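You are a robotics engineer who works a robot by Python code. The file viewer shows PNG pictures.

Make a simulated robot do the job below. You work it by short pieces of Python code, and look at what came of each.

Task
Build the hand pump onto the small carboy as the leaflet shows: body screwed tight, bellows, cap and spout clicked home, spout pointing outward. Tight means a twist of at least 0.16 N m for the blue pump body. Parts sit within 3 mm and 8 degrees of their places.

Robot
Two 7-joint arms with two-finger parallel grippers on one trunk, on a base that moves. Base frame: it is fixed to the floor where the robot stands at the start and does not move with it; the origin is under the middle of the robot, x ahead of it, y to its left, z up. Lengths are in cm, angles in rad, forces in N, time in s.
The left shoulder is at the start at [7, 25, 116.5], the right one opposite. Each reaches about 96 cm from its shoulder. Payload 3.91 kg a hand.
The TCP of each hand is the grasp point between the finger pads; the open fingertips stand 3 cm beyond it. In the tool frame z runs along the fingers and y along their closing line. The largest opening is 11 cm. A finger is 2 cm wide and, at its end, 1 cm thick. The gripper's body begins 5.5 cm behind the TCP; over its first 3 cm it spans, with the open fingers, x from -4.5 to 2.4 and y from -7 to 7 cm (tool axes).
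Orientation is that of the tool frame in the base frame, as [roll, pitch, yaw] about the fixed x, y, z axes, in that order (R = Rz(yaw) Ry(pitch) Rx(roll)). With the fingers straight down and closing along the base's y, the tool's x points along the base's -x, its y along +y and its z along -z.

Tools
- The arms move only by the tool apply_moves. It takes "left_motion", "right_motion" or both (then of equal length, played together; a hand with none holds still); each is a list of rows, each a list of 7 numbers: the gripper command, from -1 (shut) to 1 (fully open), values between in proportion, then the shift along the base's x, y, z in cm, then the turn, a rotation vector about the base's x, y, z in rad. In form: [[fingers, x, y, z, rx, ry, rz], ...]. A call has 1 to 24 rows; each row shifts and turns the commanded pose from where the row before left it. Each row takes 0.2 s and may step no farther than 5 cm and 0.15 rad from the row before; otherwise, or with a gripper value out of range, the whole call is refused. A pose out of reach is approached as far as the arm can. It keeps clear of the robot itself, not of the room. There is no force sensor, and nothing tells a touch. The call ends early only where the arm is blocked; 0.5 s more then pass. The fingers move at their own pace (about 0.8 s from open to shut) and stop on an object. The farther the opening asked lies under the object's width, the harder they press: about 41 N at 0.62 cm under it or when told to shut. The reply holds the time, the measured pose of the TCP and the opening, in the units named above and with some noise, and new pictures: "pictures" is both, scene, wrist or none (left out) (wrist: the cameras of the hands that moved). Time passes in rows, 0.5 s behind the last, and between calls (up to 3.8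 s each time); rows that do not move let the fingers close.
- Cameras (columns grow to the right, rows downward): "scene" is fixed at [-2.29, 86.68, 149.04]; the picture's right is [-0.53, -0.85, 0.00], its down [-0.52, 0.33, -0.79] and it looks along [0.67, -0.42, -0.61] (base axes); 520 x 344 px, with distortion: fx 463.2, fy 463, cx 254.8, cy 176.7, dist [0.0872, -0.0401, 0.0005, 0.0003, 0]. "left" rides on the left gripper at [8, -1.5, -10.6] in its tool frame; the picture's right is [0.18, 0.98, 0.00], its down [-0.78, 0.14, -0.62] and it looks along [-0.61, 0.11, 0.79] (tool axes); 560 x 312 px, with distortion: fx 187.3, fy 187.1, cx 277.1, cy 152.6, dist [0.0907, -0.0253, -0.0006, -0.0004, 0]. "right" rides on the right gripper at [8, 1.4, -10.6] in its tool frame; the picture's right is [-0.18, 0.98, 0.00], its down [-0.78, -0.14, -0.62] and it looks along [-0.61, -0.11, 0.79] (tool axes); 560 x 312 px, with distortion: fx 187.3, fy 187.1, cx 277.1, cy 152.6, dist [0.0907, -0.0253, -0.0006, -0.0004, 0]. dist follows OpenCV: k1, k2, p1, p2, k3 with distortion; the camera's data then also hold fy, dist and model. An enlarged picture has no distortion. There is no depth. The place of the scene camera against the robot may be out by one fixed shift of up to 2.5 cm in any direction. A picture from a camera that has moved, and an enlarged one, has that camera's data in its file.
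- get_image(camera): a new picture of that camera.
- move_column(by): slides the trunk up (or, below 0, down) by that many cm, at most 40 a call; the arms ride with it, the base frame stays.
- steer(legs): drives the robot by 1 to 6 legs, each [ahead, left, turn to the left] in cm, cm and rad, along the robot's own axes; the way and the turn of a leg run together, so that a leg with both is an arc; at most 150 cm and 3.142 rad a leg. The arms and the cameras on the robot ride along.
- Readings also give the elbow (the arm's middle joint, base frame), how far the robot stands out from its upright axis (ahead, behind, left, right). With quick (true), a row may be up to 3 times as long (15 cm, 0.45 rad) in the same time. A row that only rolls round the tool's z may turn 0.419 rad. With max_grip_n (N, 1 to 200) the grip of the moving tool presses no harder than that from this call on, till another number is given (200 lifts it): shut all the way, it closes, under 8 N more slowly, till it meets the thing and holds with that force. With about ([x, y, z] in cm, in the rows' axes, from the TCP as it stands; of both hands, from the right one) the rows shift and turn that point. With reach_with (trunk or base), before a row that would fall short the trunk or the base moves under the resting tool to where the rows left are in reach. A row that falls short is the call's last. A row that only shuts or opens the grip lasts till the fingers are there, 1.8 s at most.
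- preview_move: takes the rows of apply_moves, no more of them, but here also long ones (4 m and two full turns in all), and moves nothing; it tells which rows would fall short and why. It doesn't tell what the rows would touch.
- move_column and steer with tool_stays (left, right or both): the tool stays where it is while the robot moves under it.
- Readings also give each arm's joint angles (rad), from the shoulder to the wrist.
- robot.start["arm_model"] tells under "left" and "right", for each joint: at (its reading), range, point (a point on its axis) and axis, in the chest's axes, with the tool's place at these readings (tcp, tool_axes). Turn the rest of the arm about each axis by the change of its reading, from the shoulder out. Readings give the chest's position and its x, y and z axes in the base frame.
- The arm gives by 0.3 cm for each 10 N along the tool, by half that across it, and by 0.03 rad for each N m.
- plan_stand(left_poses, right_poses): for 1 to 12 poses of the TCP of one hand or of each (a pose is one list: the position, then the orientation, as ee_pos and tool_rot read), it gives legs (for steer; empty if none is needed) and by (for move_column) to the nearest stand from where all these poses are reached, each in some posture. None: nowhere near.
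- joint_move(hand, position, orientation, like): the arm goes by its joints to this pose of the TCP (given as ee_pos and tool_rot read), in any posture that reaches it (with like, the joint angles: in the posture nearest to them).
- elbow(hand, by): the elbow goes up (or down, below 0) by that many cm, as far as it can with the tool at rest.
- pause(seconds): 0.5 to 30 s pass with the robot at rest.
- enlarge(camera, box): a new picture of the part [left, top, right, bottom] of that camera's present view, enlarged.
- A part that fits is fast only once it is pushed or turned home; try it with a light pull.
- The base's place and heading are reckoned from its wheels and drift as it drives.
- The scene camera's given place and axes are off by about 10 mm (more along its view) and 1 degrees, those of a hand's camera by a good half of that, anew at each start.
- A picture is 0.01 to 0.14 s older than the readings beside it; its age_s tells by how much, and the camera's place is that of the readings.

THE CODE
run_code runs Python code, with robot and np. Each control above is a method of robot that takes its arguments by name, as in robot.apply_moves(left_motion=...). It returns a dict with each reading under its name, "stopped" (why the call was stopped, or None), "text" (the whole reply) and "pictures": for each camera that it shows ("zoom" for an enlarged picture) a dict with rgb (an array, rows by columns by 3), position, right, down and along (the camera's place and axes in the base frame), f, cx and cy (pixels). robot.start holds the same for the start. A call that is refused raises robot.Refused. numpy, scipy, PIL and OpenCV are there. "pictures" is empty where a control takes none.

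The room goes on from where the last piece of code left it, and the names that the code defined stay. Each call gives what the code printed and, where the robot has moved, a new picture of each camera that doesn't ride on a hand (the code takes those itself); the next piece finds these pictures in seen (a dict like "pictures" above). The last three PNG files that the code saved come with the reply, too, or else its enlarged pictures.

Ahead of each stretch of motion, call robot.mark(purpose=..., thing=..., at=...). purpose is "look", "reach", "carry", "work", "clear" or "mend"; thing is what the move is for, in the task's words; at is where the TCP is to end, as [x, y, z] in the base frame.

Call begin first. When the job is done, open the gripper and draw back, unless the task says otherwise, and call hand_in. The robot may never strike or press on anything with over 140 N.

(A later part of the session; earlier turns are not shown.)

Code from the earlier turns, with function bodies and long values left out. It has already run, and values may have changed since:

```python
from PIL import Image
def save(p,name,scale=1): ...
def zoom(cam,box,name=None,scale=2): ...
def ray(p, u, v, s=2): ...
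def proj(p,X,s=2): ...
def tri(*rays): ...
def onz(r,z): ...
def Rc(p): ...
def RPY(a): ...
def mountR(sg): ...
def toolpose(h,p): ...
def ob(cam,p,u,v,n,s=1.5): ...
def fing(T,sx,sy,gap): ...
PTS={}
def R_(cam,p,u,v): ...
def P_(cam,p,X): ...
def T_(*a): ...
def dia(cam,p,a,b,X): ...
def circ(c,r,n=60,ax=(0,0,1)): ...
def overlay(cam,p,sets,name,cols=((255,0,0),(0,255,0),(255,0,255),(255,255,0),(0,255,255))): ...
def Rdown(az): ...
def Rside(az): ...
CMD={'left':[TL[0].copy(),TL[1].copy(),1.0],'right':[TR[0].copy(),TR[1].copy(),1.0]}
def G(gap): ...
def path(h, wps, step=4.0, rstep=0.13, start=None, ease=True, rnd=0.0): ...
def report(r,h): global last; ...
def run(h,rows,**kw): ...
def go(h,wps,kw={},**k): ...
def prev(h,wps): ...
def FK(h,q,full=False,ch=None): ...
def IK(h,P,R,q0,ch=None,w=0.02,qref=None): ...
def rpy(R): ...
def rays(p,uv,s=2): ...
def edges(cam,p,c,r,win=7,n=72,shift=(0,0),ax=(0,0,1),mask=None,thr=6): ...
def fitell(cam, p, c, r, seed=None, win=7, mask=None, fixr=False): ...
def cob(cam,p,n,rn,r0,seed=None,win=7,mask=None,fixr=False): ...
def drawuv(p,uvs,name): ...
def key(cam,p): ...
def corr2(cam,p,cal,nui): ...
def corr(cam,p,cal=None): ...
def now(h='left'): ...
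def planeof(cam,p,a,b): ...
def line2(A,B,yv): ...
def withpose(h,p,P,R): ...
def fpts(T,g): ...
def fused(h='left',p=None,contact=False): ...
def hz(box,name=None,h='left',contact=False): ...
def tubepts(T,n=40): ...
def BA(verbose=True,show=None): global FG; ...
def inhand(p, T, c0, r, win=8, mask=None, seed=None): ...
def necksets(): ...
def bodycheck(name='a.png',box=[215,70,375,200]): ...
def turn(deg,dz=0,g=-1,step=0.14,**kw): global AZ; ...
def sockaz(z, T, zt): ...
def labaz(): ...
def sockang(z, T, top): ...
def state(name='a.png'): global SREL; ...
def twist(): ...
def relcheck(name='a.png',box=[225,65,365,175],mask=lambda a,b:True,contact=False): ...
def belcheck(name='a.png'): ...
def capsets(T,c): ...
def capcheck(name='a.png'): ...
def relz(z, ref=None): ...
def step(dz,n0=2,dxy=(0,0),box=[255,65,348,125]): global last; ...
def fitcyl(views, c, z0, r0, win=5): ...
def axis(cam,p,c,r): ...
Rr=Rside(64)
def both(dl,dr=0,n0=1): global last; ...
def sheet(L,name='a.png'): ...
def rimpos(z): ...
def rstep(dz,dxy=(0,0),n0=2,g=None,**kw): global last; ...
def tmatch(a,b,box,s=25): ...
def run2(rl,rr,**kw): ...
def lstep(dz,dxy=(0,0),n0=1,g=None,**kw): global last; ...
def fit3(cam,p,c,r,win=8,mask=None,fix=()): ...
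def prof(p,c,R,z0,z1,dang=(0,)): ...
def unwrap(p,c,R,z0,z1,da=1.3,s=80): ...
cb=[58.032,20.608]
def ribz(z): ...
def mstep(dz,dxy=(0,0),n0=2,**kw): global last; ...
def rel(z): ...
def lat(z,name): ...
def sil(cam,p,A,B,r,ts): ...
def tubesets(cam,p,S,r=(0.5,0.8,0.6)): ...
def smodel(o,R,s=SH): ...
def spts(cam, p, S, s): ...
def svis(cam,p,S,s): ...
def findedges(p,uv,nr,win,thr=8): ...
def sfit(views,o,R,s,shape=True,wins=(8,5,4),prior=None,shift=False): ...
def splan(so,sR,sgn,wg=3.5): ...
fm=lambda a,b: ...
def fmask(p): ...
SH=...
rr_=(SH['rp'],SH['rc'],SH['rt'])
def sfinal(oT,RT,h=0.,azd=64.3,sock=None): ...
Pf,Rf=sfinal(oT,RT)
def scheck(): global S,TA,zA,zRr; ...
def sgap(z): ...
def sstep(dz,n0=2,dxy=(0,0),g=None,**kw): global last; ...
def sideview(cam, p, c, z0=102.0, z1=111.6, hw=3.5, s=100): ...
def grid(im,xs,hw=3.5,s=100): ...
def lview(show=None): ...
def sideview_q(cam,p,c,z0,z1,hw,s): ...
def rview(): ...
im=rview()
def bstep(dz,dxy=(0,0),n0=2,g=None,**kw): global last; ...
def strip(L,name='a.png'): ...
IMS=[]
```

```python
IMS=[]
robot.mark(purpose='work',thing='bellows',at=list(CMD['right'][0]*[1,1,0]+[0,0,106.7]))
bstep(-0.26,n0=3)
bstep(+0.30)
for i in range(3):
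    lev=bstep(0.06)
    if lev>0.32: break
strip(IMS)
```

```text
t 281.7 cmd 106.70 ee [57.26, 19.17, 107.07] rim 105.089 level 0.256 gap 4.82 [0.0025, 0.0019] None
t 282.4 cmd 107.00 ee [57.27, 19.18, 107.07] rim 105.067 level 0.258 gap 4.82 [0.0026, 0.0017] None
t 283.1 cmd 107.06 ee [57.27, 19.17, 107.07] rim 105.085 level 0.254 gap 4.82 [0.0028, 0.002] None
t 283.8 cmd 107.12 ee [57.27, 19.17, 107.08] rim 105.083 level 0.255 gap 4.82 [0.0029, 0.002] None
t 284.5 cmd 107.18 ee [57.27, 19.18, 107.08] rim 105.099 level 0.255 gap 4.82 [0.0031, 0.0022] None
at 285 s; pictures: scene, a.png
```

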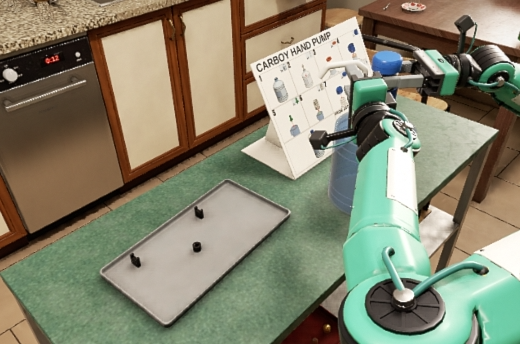

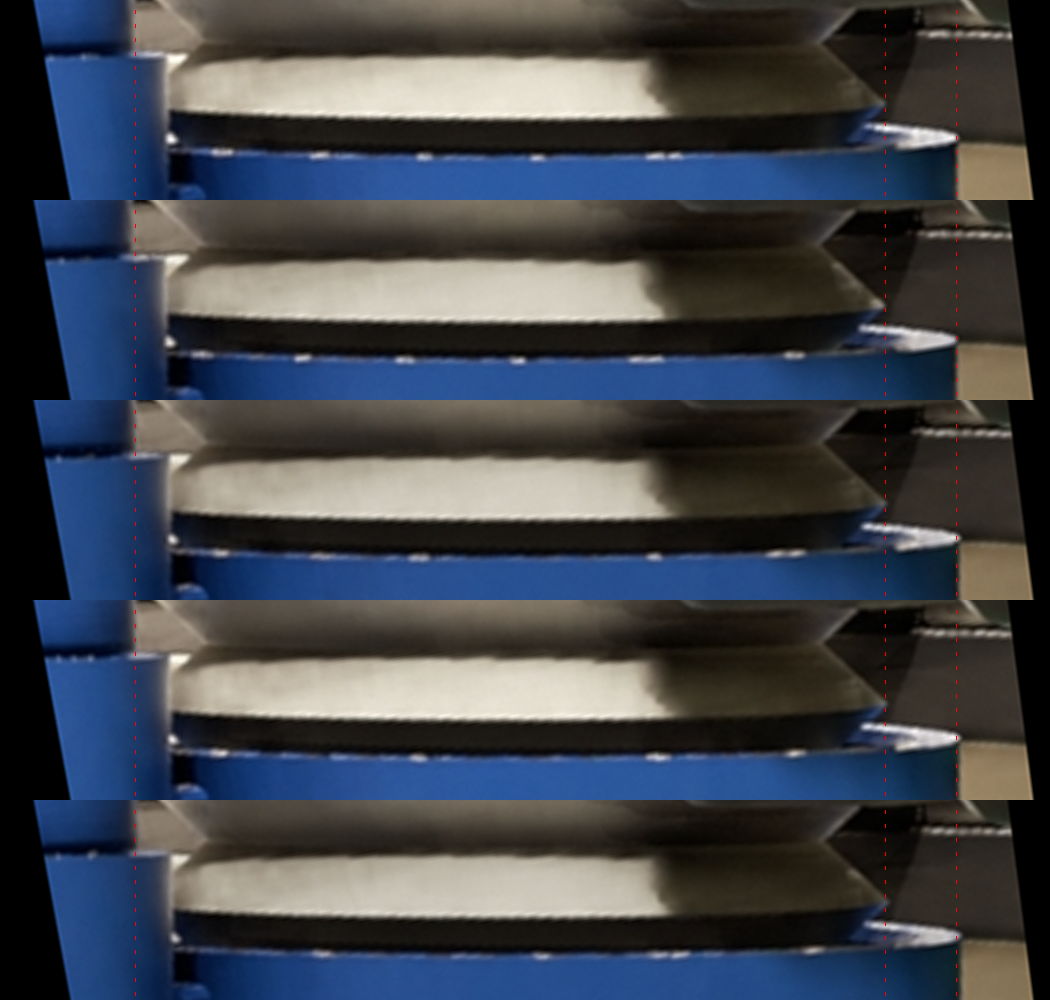

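```python
IMS=[]
for i in range(2):
    lev=bstep(0.06)
    if lev>0.32 or last['chest axes'][2][0]>=0.0033: break
strip(IMS)
```

```text
t 285.2 cmd 107.24 ee [57.27, 19.18, 107.08] rim 105.101 level 0.256 gap 4.82 [0.0033, 0.0022] None
at 285 s; pictures: scene, a.png
```

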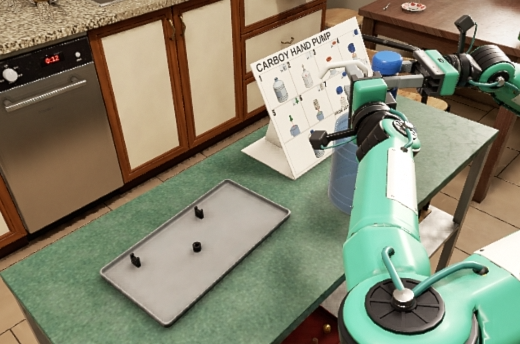

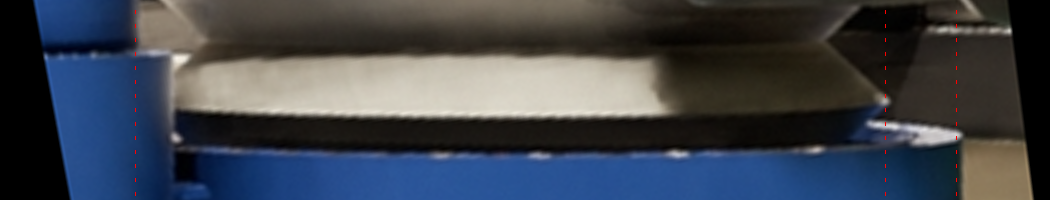

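```python
p1=CMD['right'][0]+[0,0,-0.2];pr=p1-Rr[:,2]*14+[0,0,1.0]
prev('right',[(pr,Rr,0)])
robot.mark(purpose='clear',thing='bellows',at=list(pr))
rows=[[-1,0,0,-0.2,0,0,0],[-1,0,0,0,0,0,0]]+[[G(7.5),0,0,0,0,0,0]]*3+path('right',[(p1-Rr[:,2]*5,None,G(8.5)),(pr,None,1)],step=2.8,start=[p1,Rr,G(7.5)],rnd=0.5)
r=run('right',rows)
rim,lev,im=lview();print(rim,lev)
zr1=hz([235,45,320,135],h='right',contact=True)
A=sideview('right',zr1,cb)
Image.fromarray(grid(im,[-2.6,2.4,2.87],3.5,150)).save('a.png');Image.fromarray(grid(A,[-3,-2.5,2.5,3])).save('b.png')
zF=hz([200,108,293,160],'c.png',contact=True)
```

```text
every row is in reach
t 288.2 stop None right pos [ 51.01   6.53 108.11] err [-0.29  -0.167  0.07 ] roterr [ 0.001  0.004 -0.004] gap 10.99 q [0.66, 0.398, -0.812, 2.185, -2.429, 0.634, 0.185] elb [30.95, -39.11, 87.88]
   campose err [-0.164 -0.164  0.078] [ 0.001  0.003 -0.004]
105.05686833212148 0.2590511090458989
right right dir [ 0.922 -0.387] D 26.403010766070476
at 288 s; pictures: scene, a.png, b.png, c.png
```

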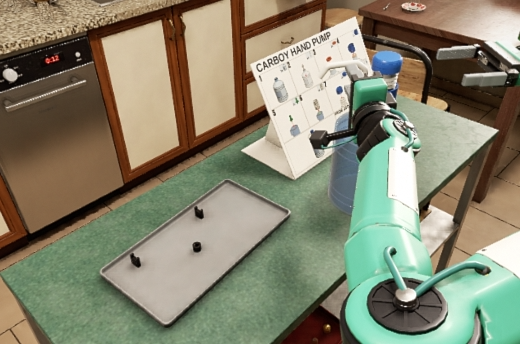

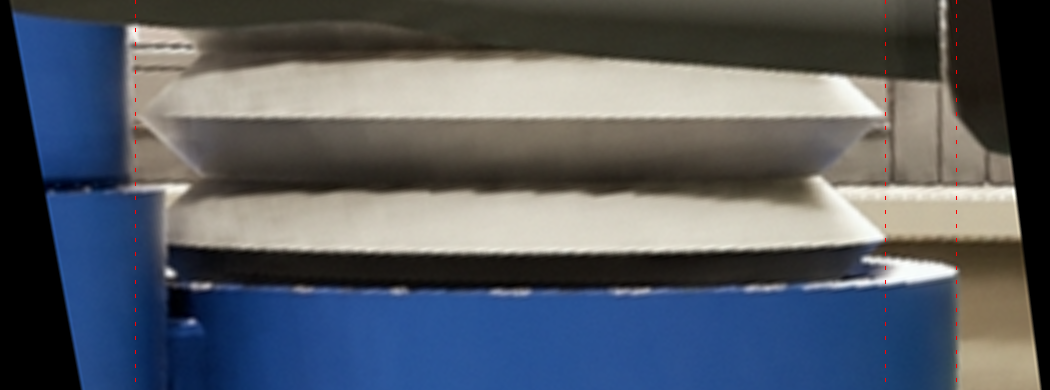

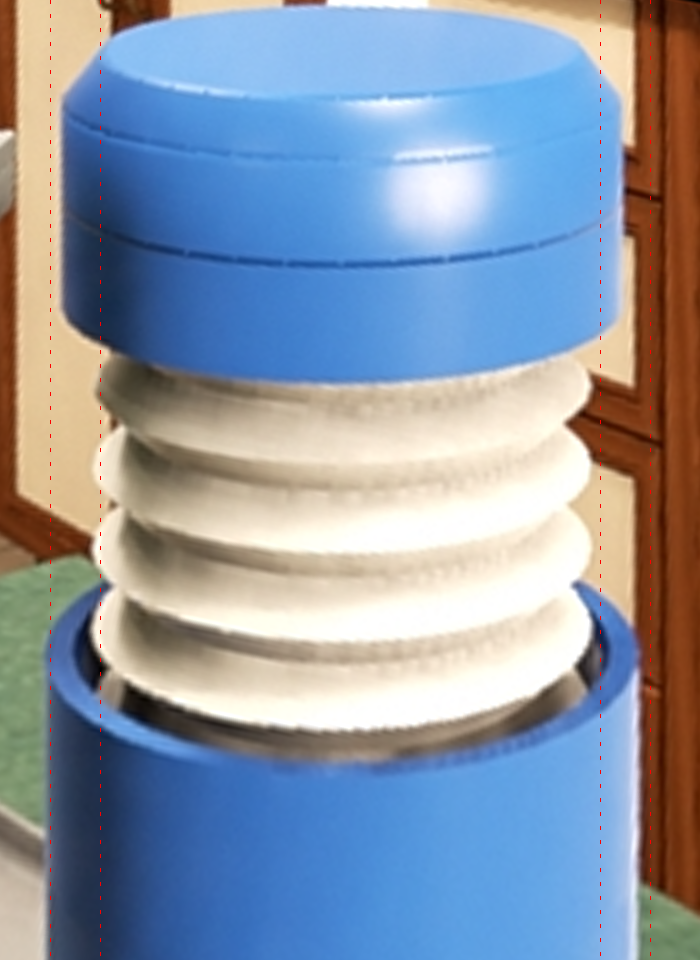

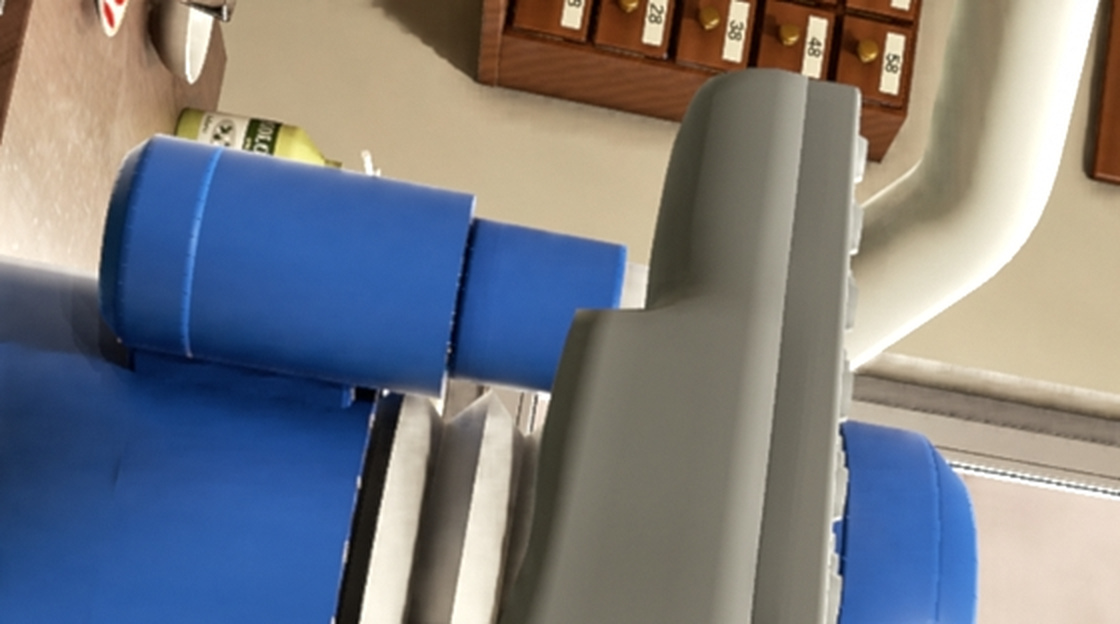

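```python
pl=CMD['left'][0]+np.array([-2,17,-4.])
x=prev('left',[(pl,Rf,0)])
if 'every row' in x['text']:
    robot.mark(purpose='clear',thing='spout',at=list(pl))
    r=go('left',[(pl,Rf,1)],step=3.5)
    save(r['pictures']['left'],'a.png',2)
    zEnd=zoom('scene',[300,40,440,180],'b.png')
    r=robot.get_image(camera='right');save(r['pictures']['right'],'c.png',2)
```

```text
every row is in reach
t 289.9 stop None left pos [ 52.45  48.92 105.62] err [-0.088  0.267  0.009] roterr [-0.005 -0.    -0.002] gap 11.0 q [0.497, 1.808, -1.012, 2.03, -1.857, -0.613, 1.871] elb [4.14, 64.37, 123.77]
   campose err [-0.05   0.121  0.036] [-0.005  0.002 -0.003]
at 290 s; pictures: scene, a.png, b.png, c.png
```

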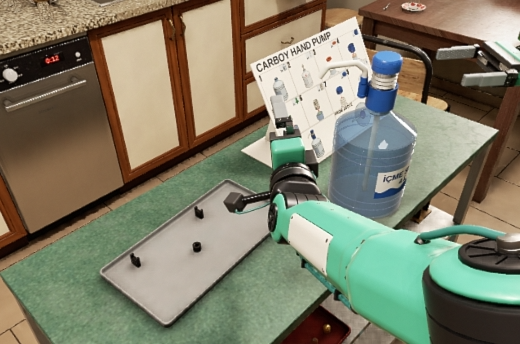

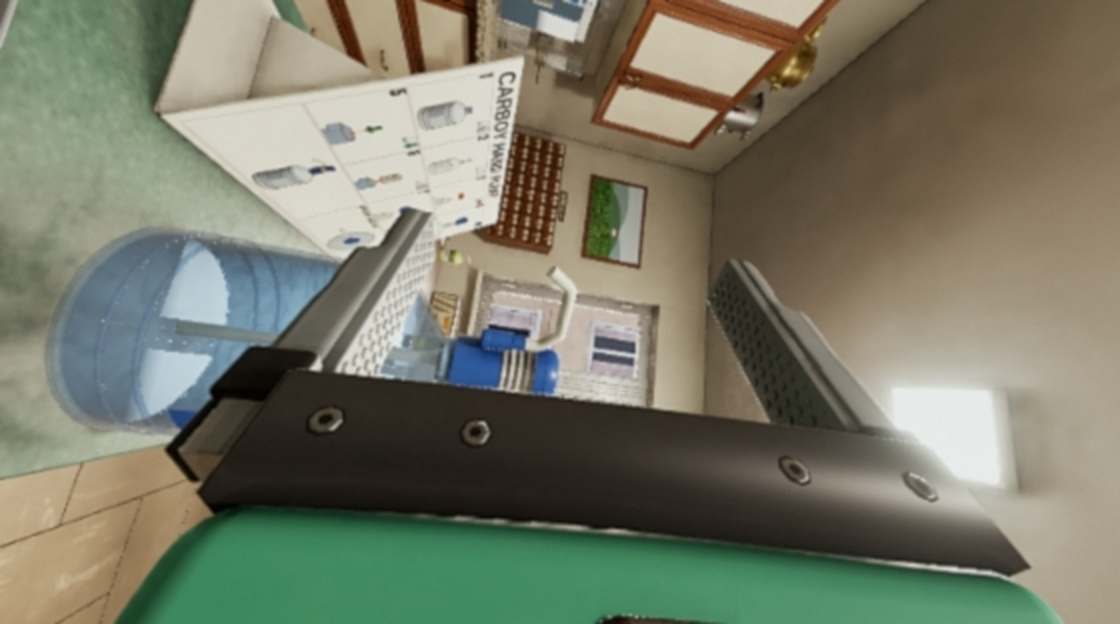

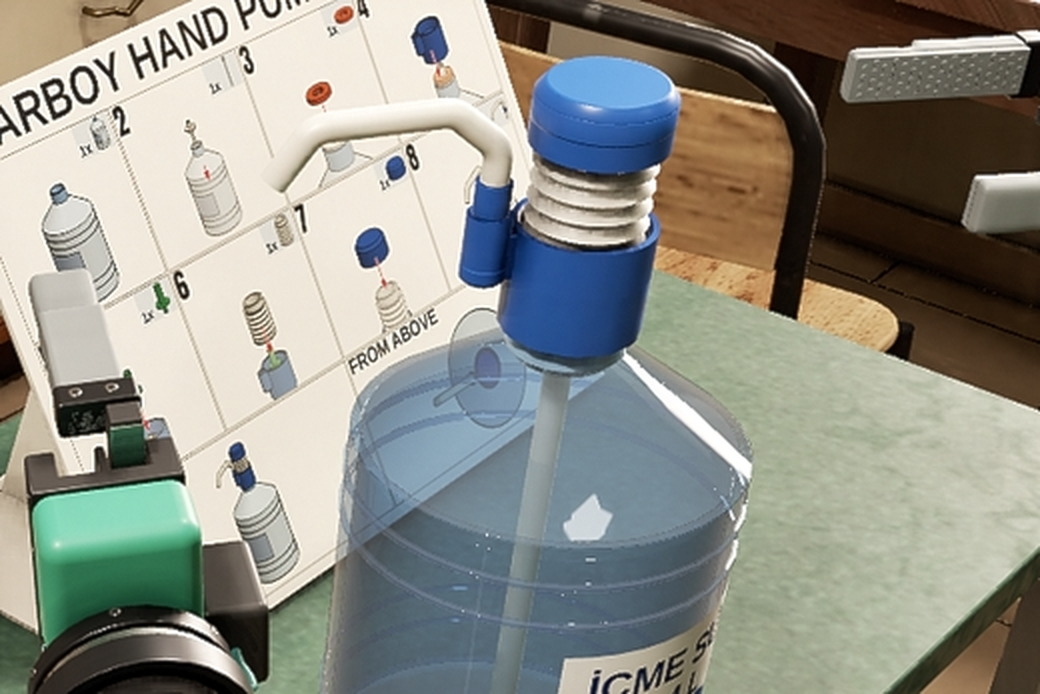

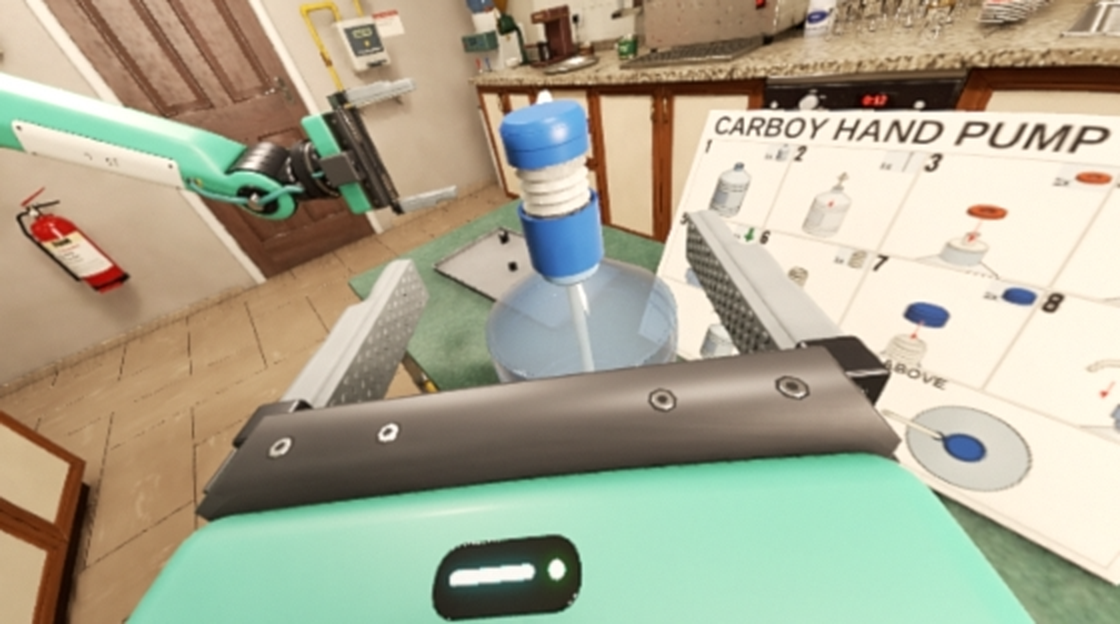

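```python
zS9=zoom('scene',[320,42,412,103]);zL9=hz([215,125,308,205],contact=True)
a=np.radians(64.3);w=np.array([np.cos(a),np.sin(a),0]);u=np.array([0,0,1.]);F=np.c_[w,u,np.cross(w,u)]
o9,R9,_=sfit([('scene',zS9,None),('left',zL9,None)],PTS['sock2'].copy(),F,SH,shape=False,shift=True,wins=(8,5,4))
print('collar foot',o9,'vs socket top',PTS['sock2'],'spout az',np.degrees(np.arctan2(R9[1,0],R9[0,0])),'socket az',np.degrees(np.arctan2(PTS['sock2'][1]-20.70,PTS['sock2'][0]-58.03)),'tilt deg',np.degrees(np.arccos(R9[2,1])))
S9=smodel(o9,R9,SH);ex=[np.vstack([circ([58.03,20.70,105.21],2.95),circ([58.03,20.70,111.1],2.4),circ(PTS['sock2'],.95,30)])]
overlay('scene',zS9,tubesets('scene',zS9,S9,rr_)+ex,'a.png');overlay('left',zL9,tubesets('left',zL9,S9,rr_)+ex,'b.png')
p0=robot.start['pictures']['scene'];p1=robot.get_image(camera='scene')['pictures']['scene']
Image.fromarray(np.hstack([p0['rgb'],p1['rgb']])).save('c.png')
```

```text
n [np.int64(74), np.int64(87)] med 0.58 shifts [ 3.1  0.4 -3.2  0.9]
collar foot [ 59.839  24.363 105.877] vs socket top [ 59.776  24.324 105.802] spout az 64.18438662615166 socket az 64.28098515126764 tilt deg 1.3589442573056314
at 290 s; pictures: a.png, b.png, c.png
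```

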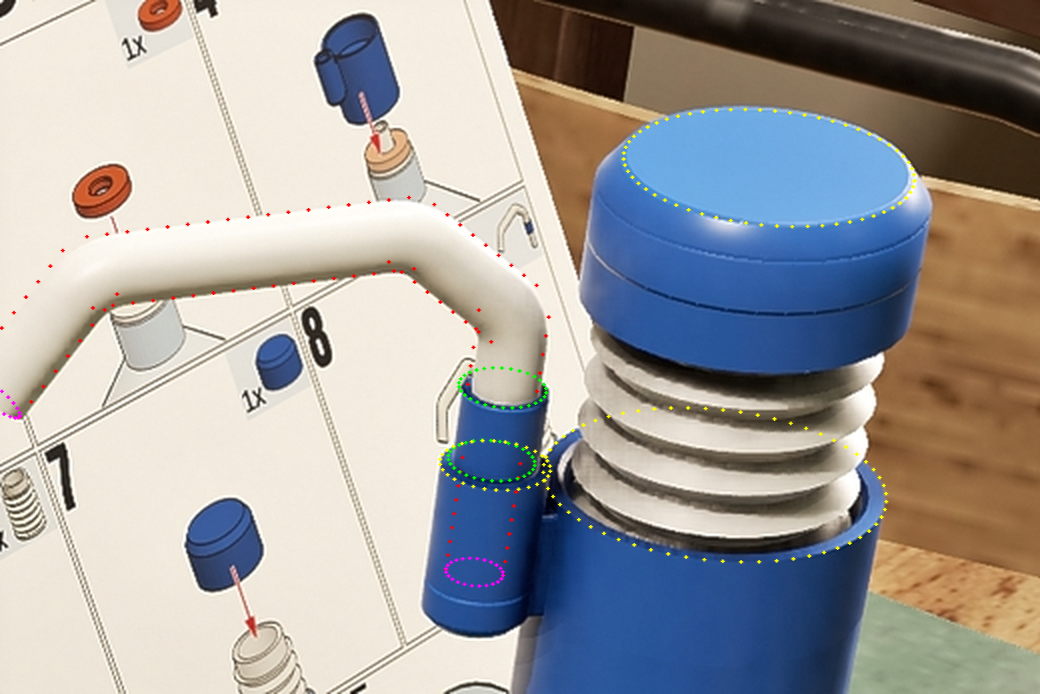

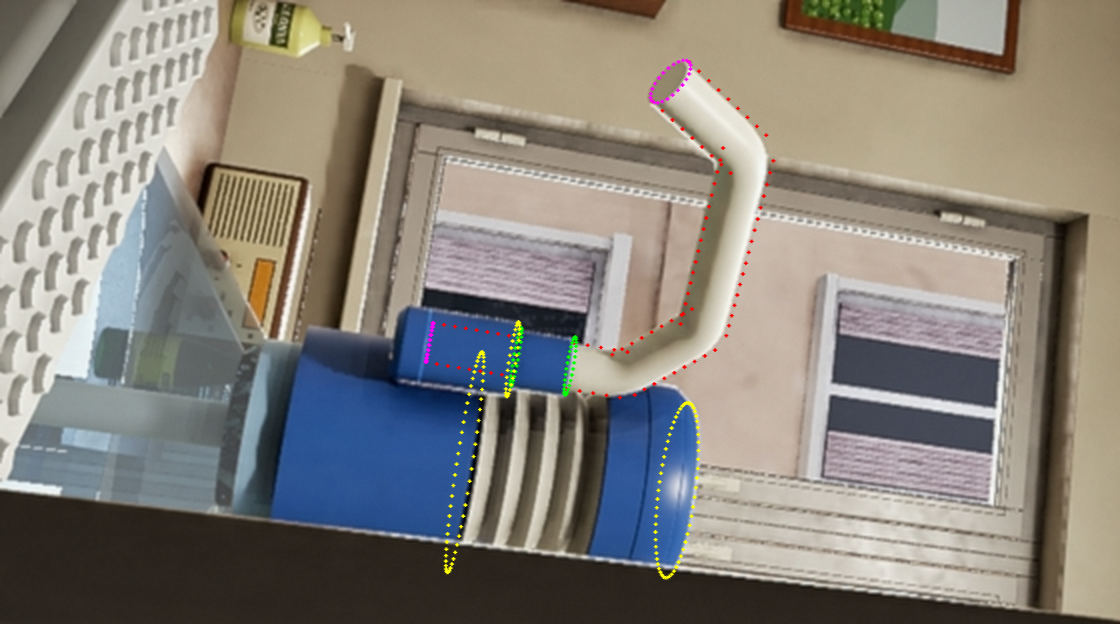

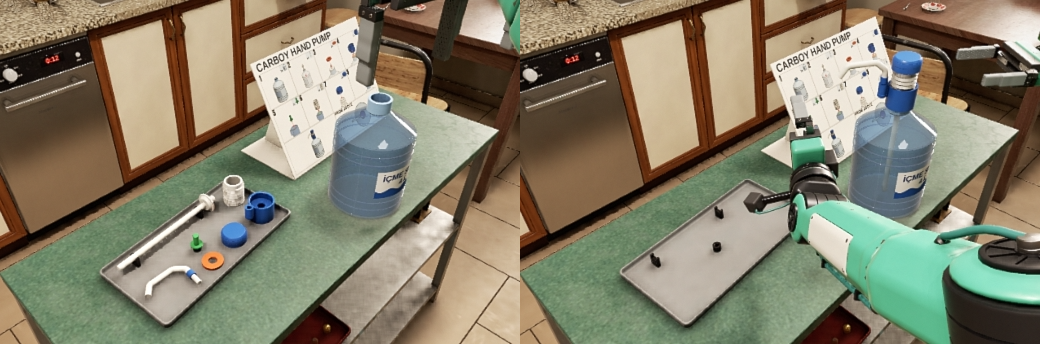

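Request:
hand_in()

```text
Handed in.
```

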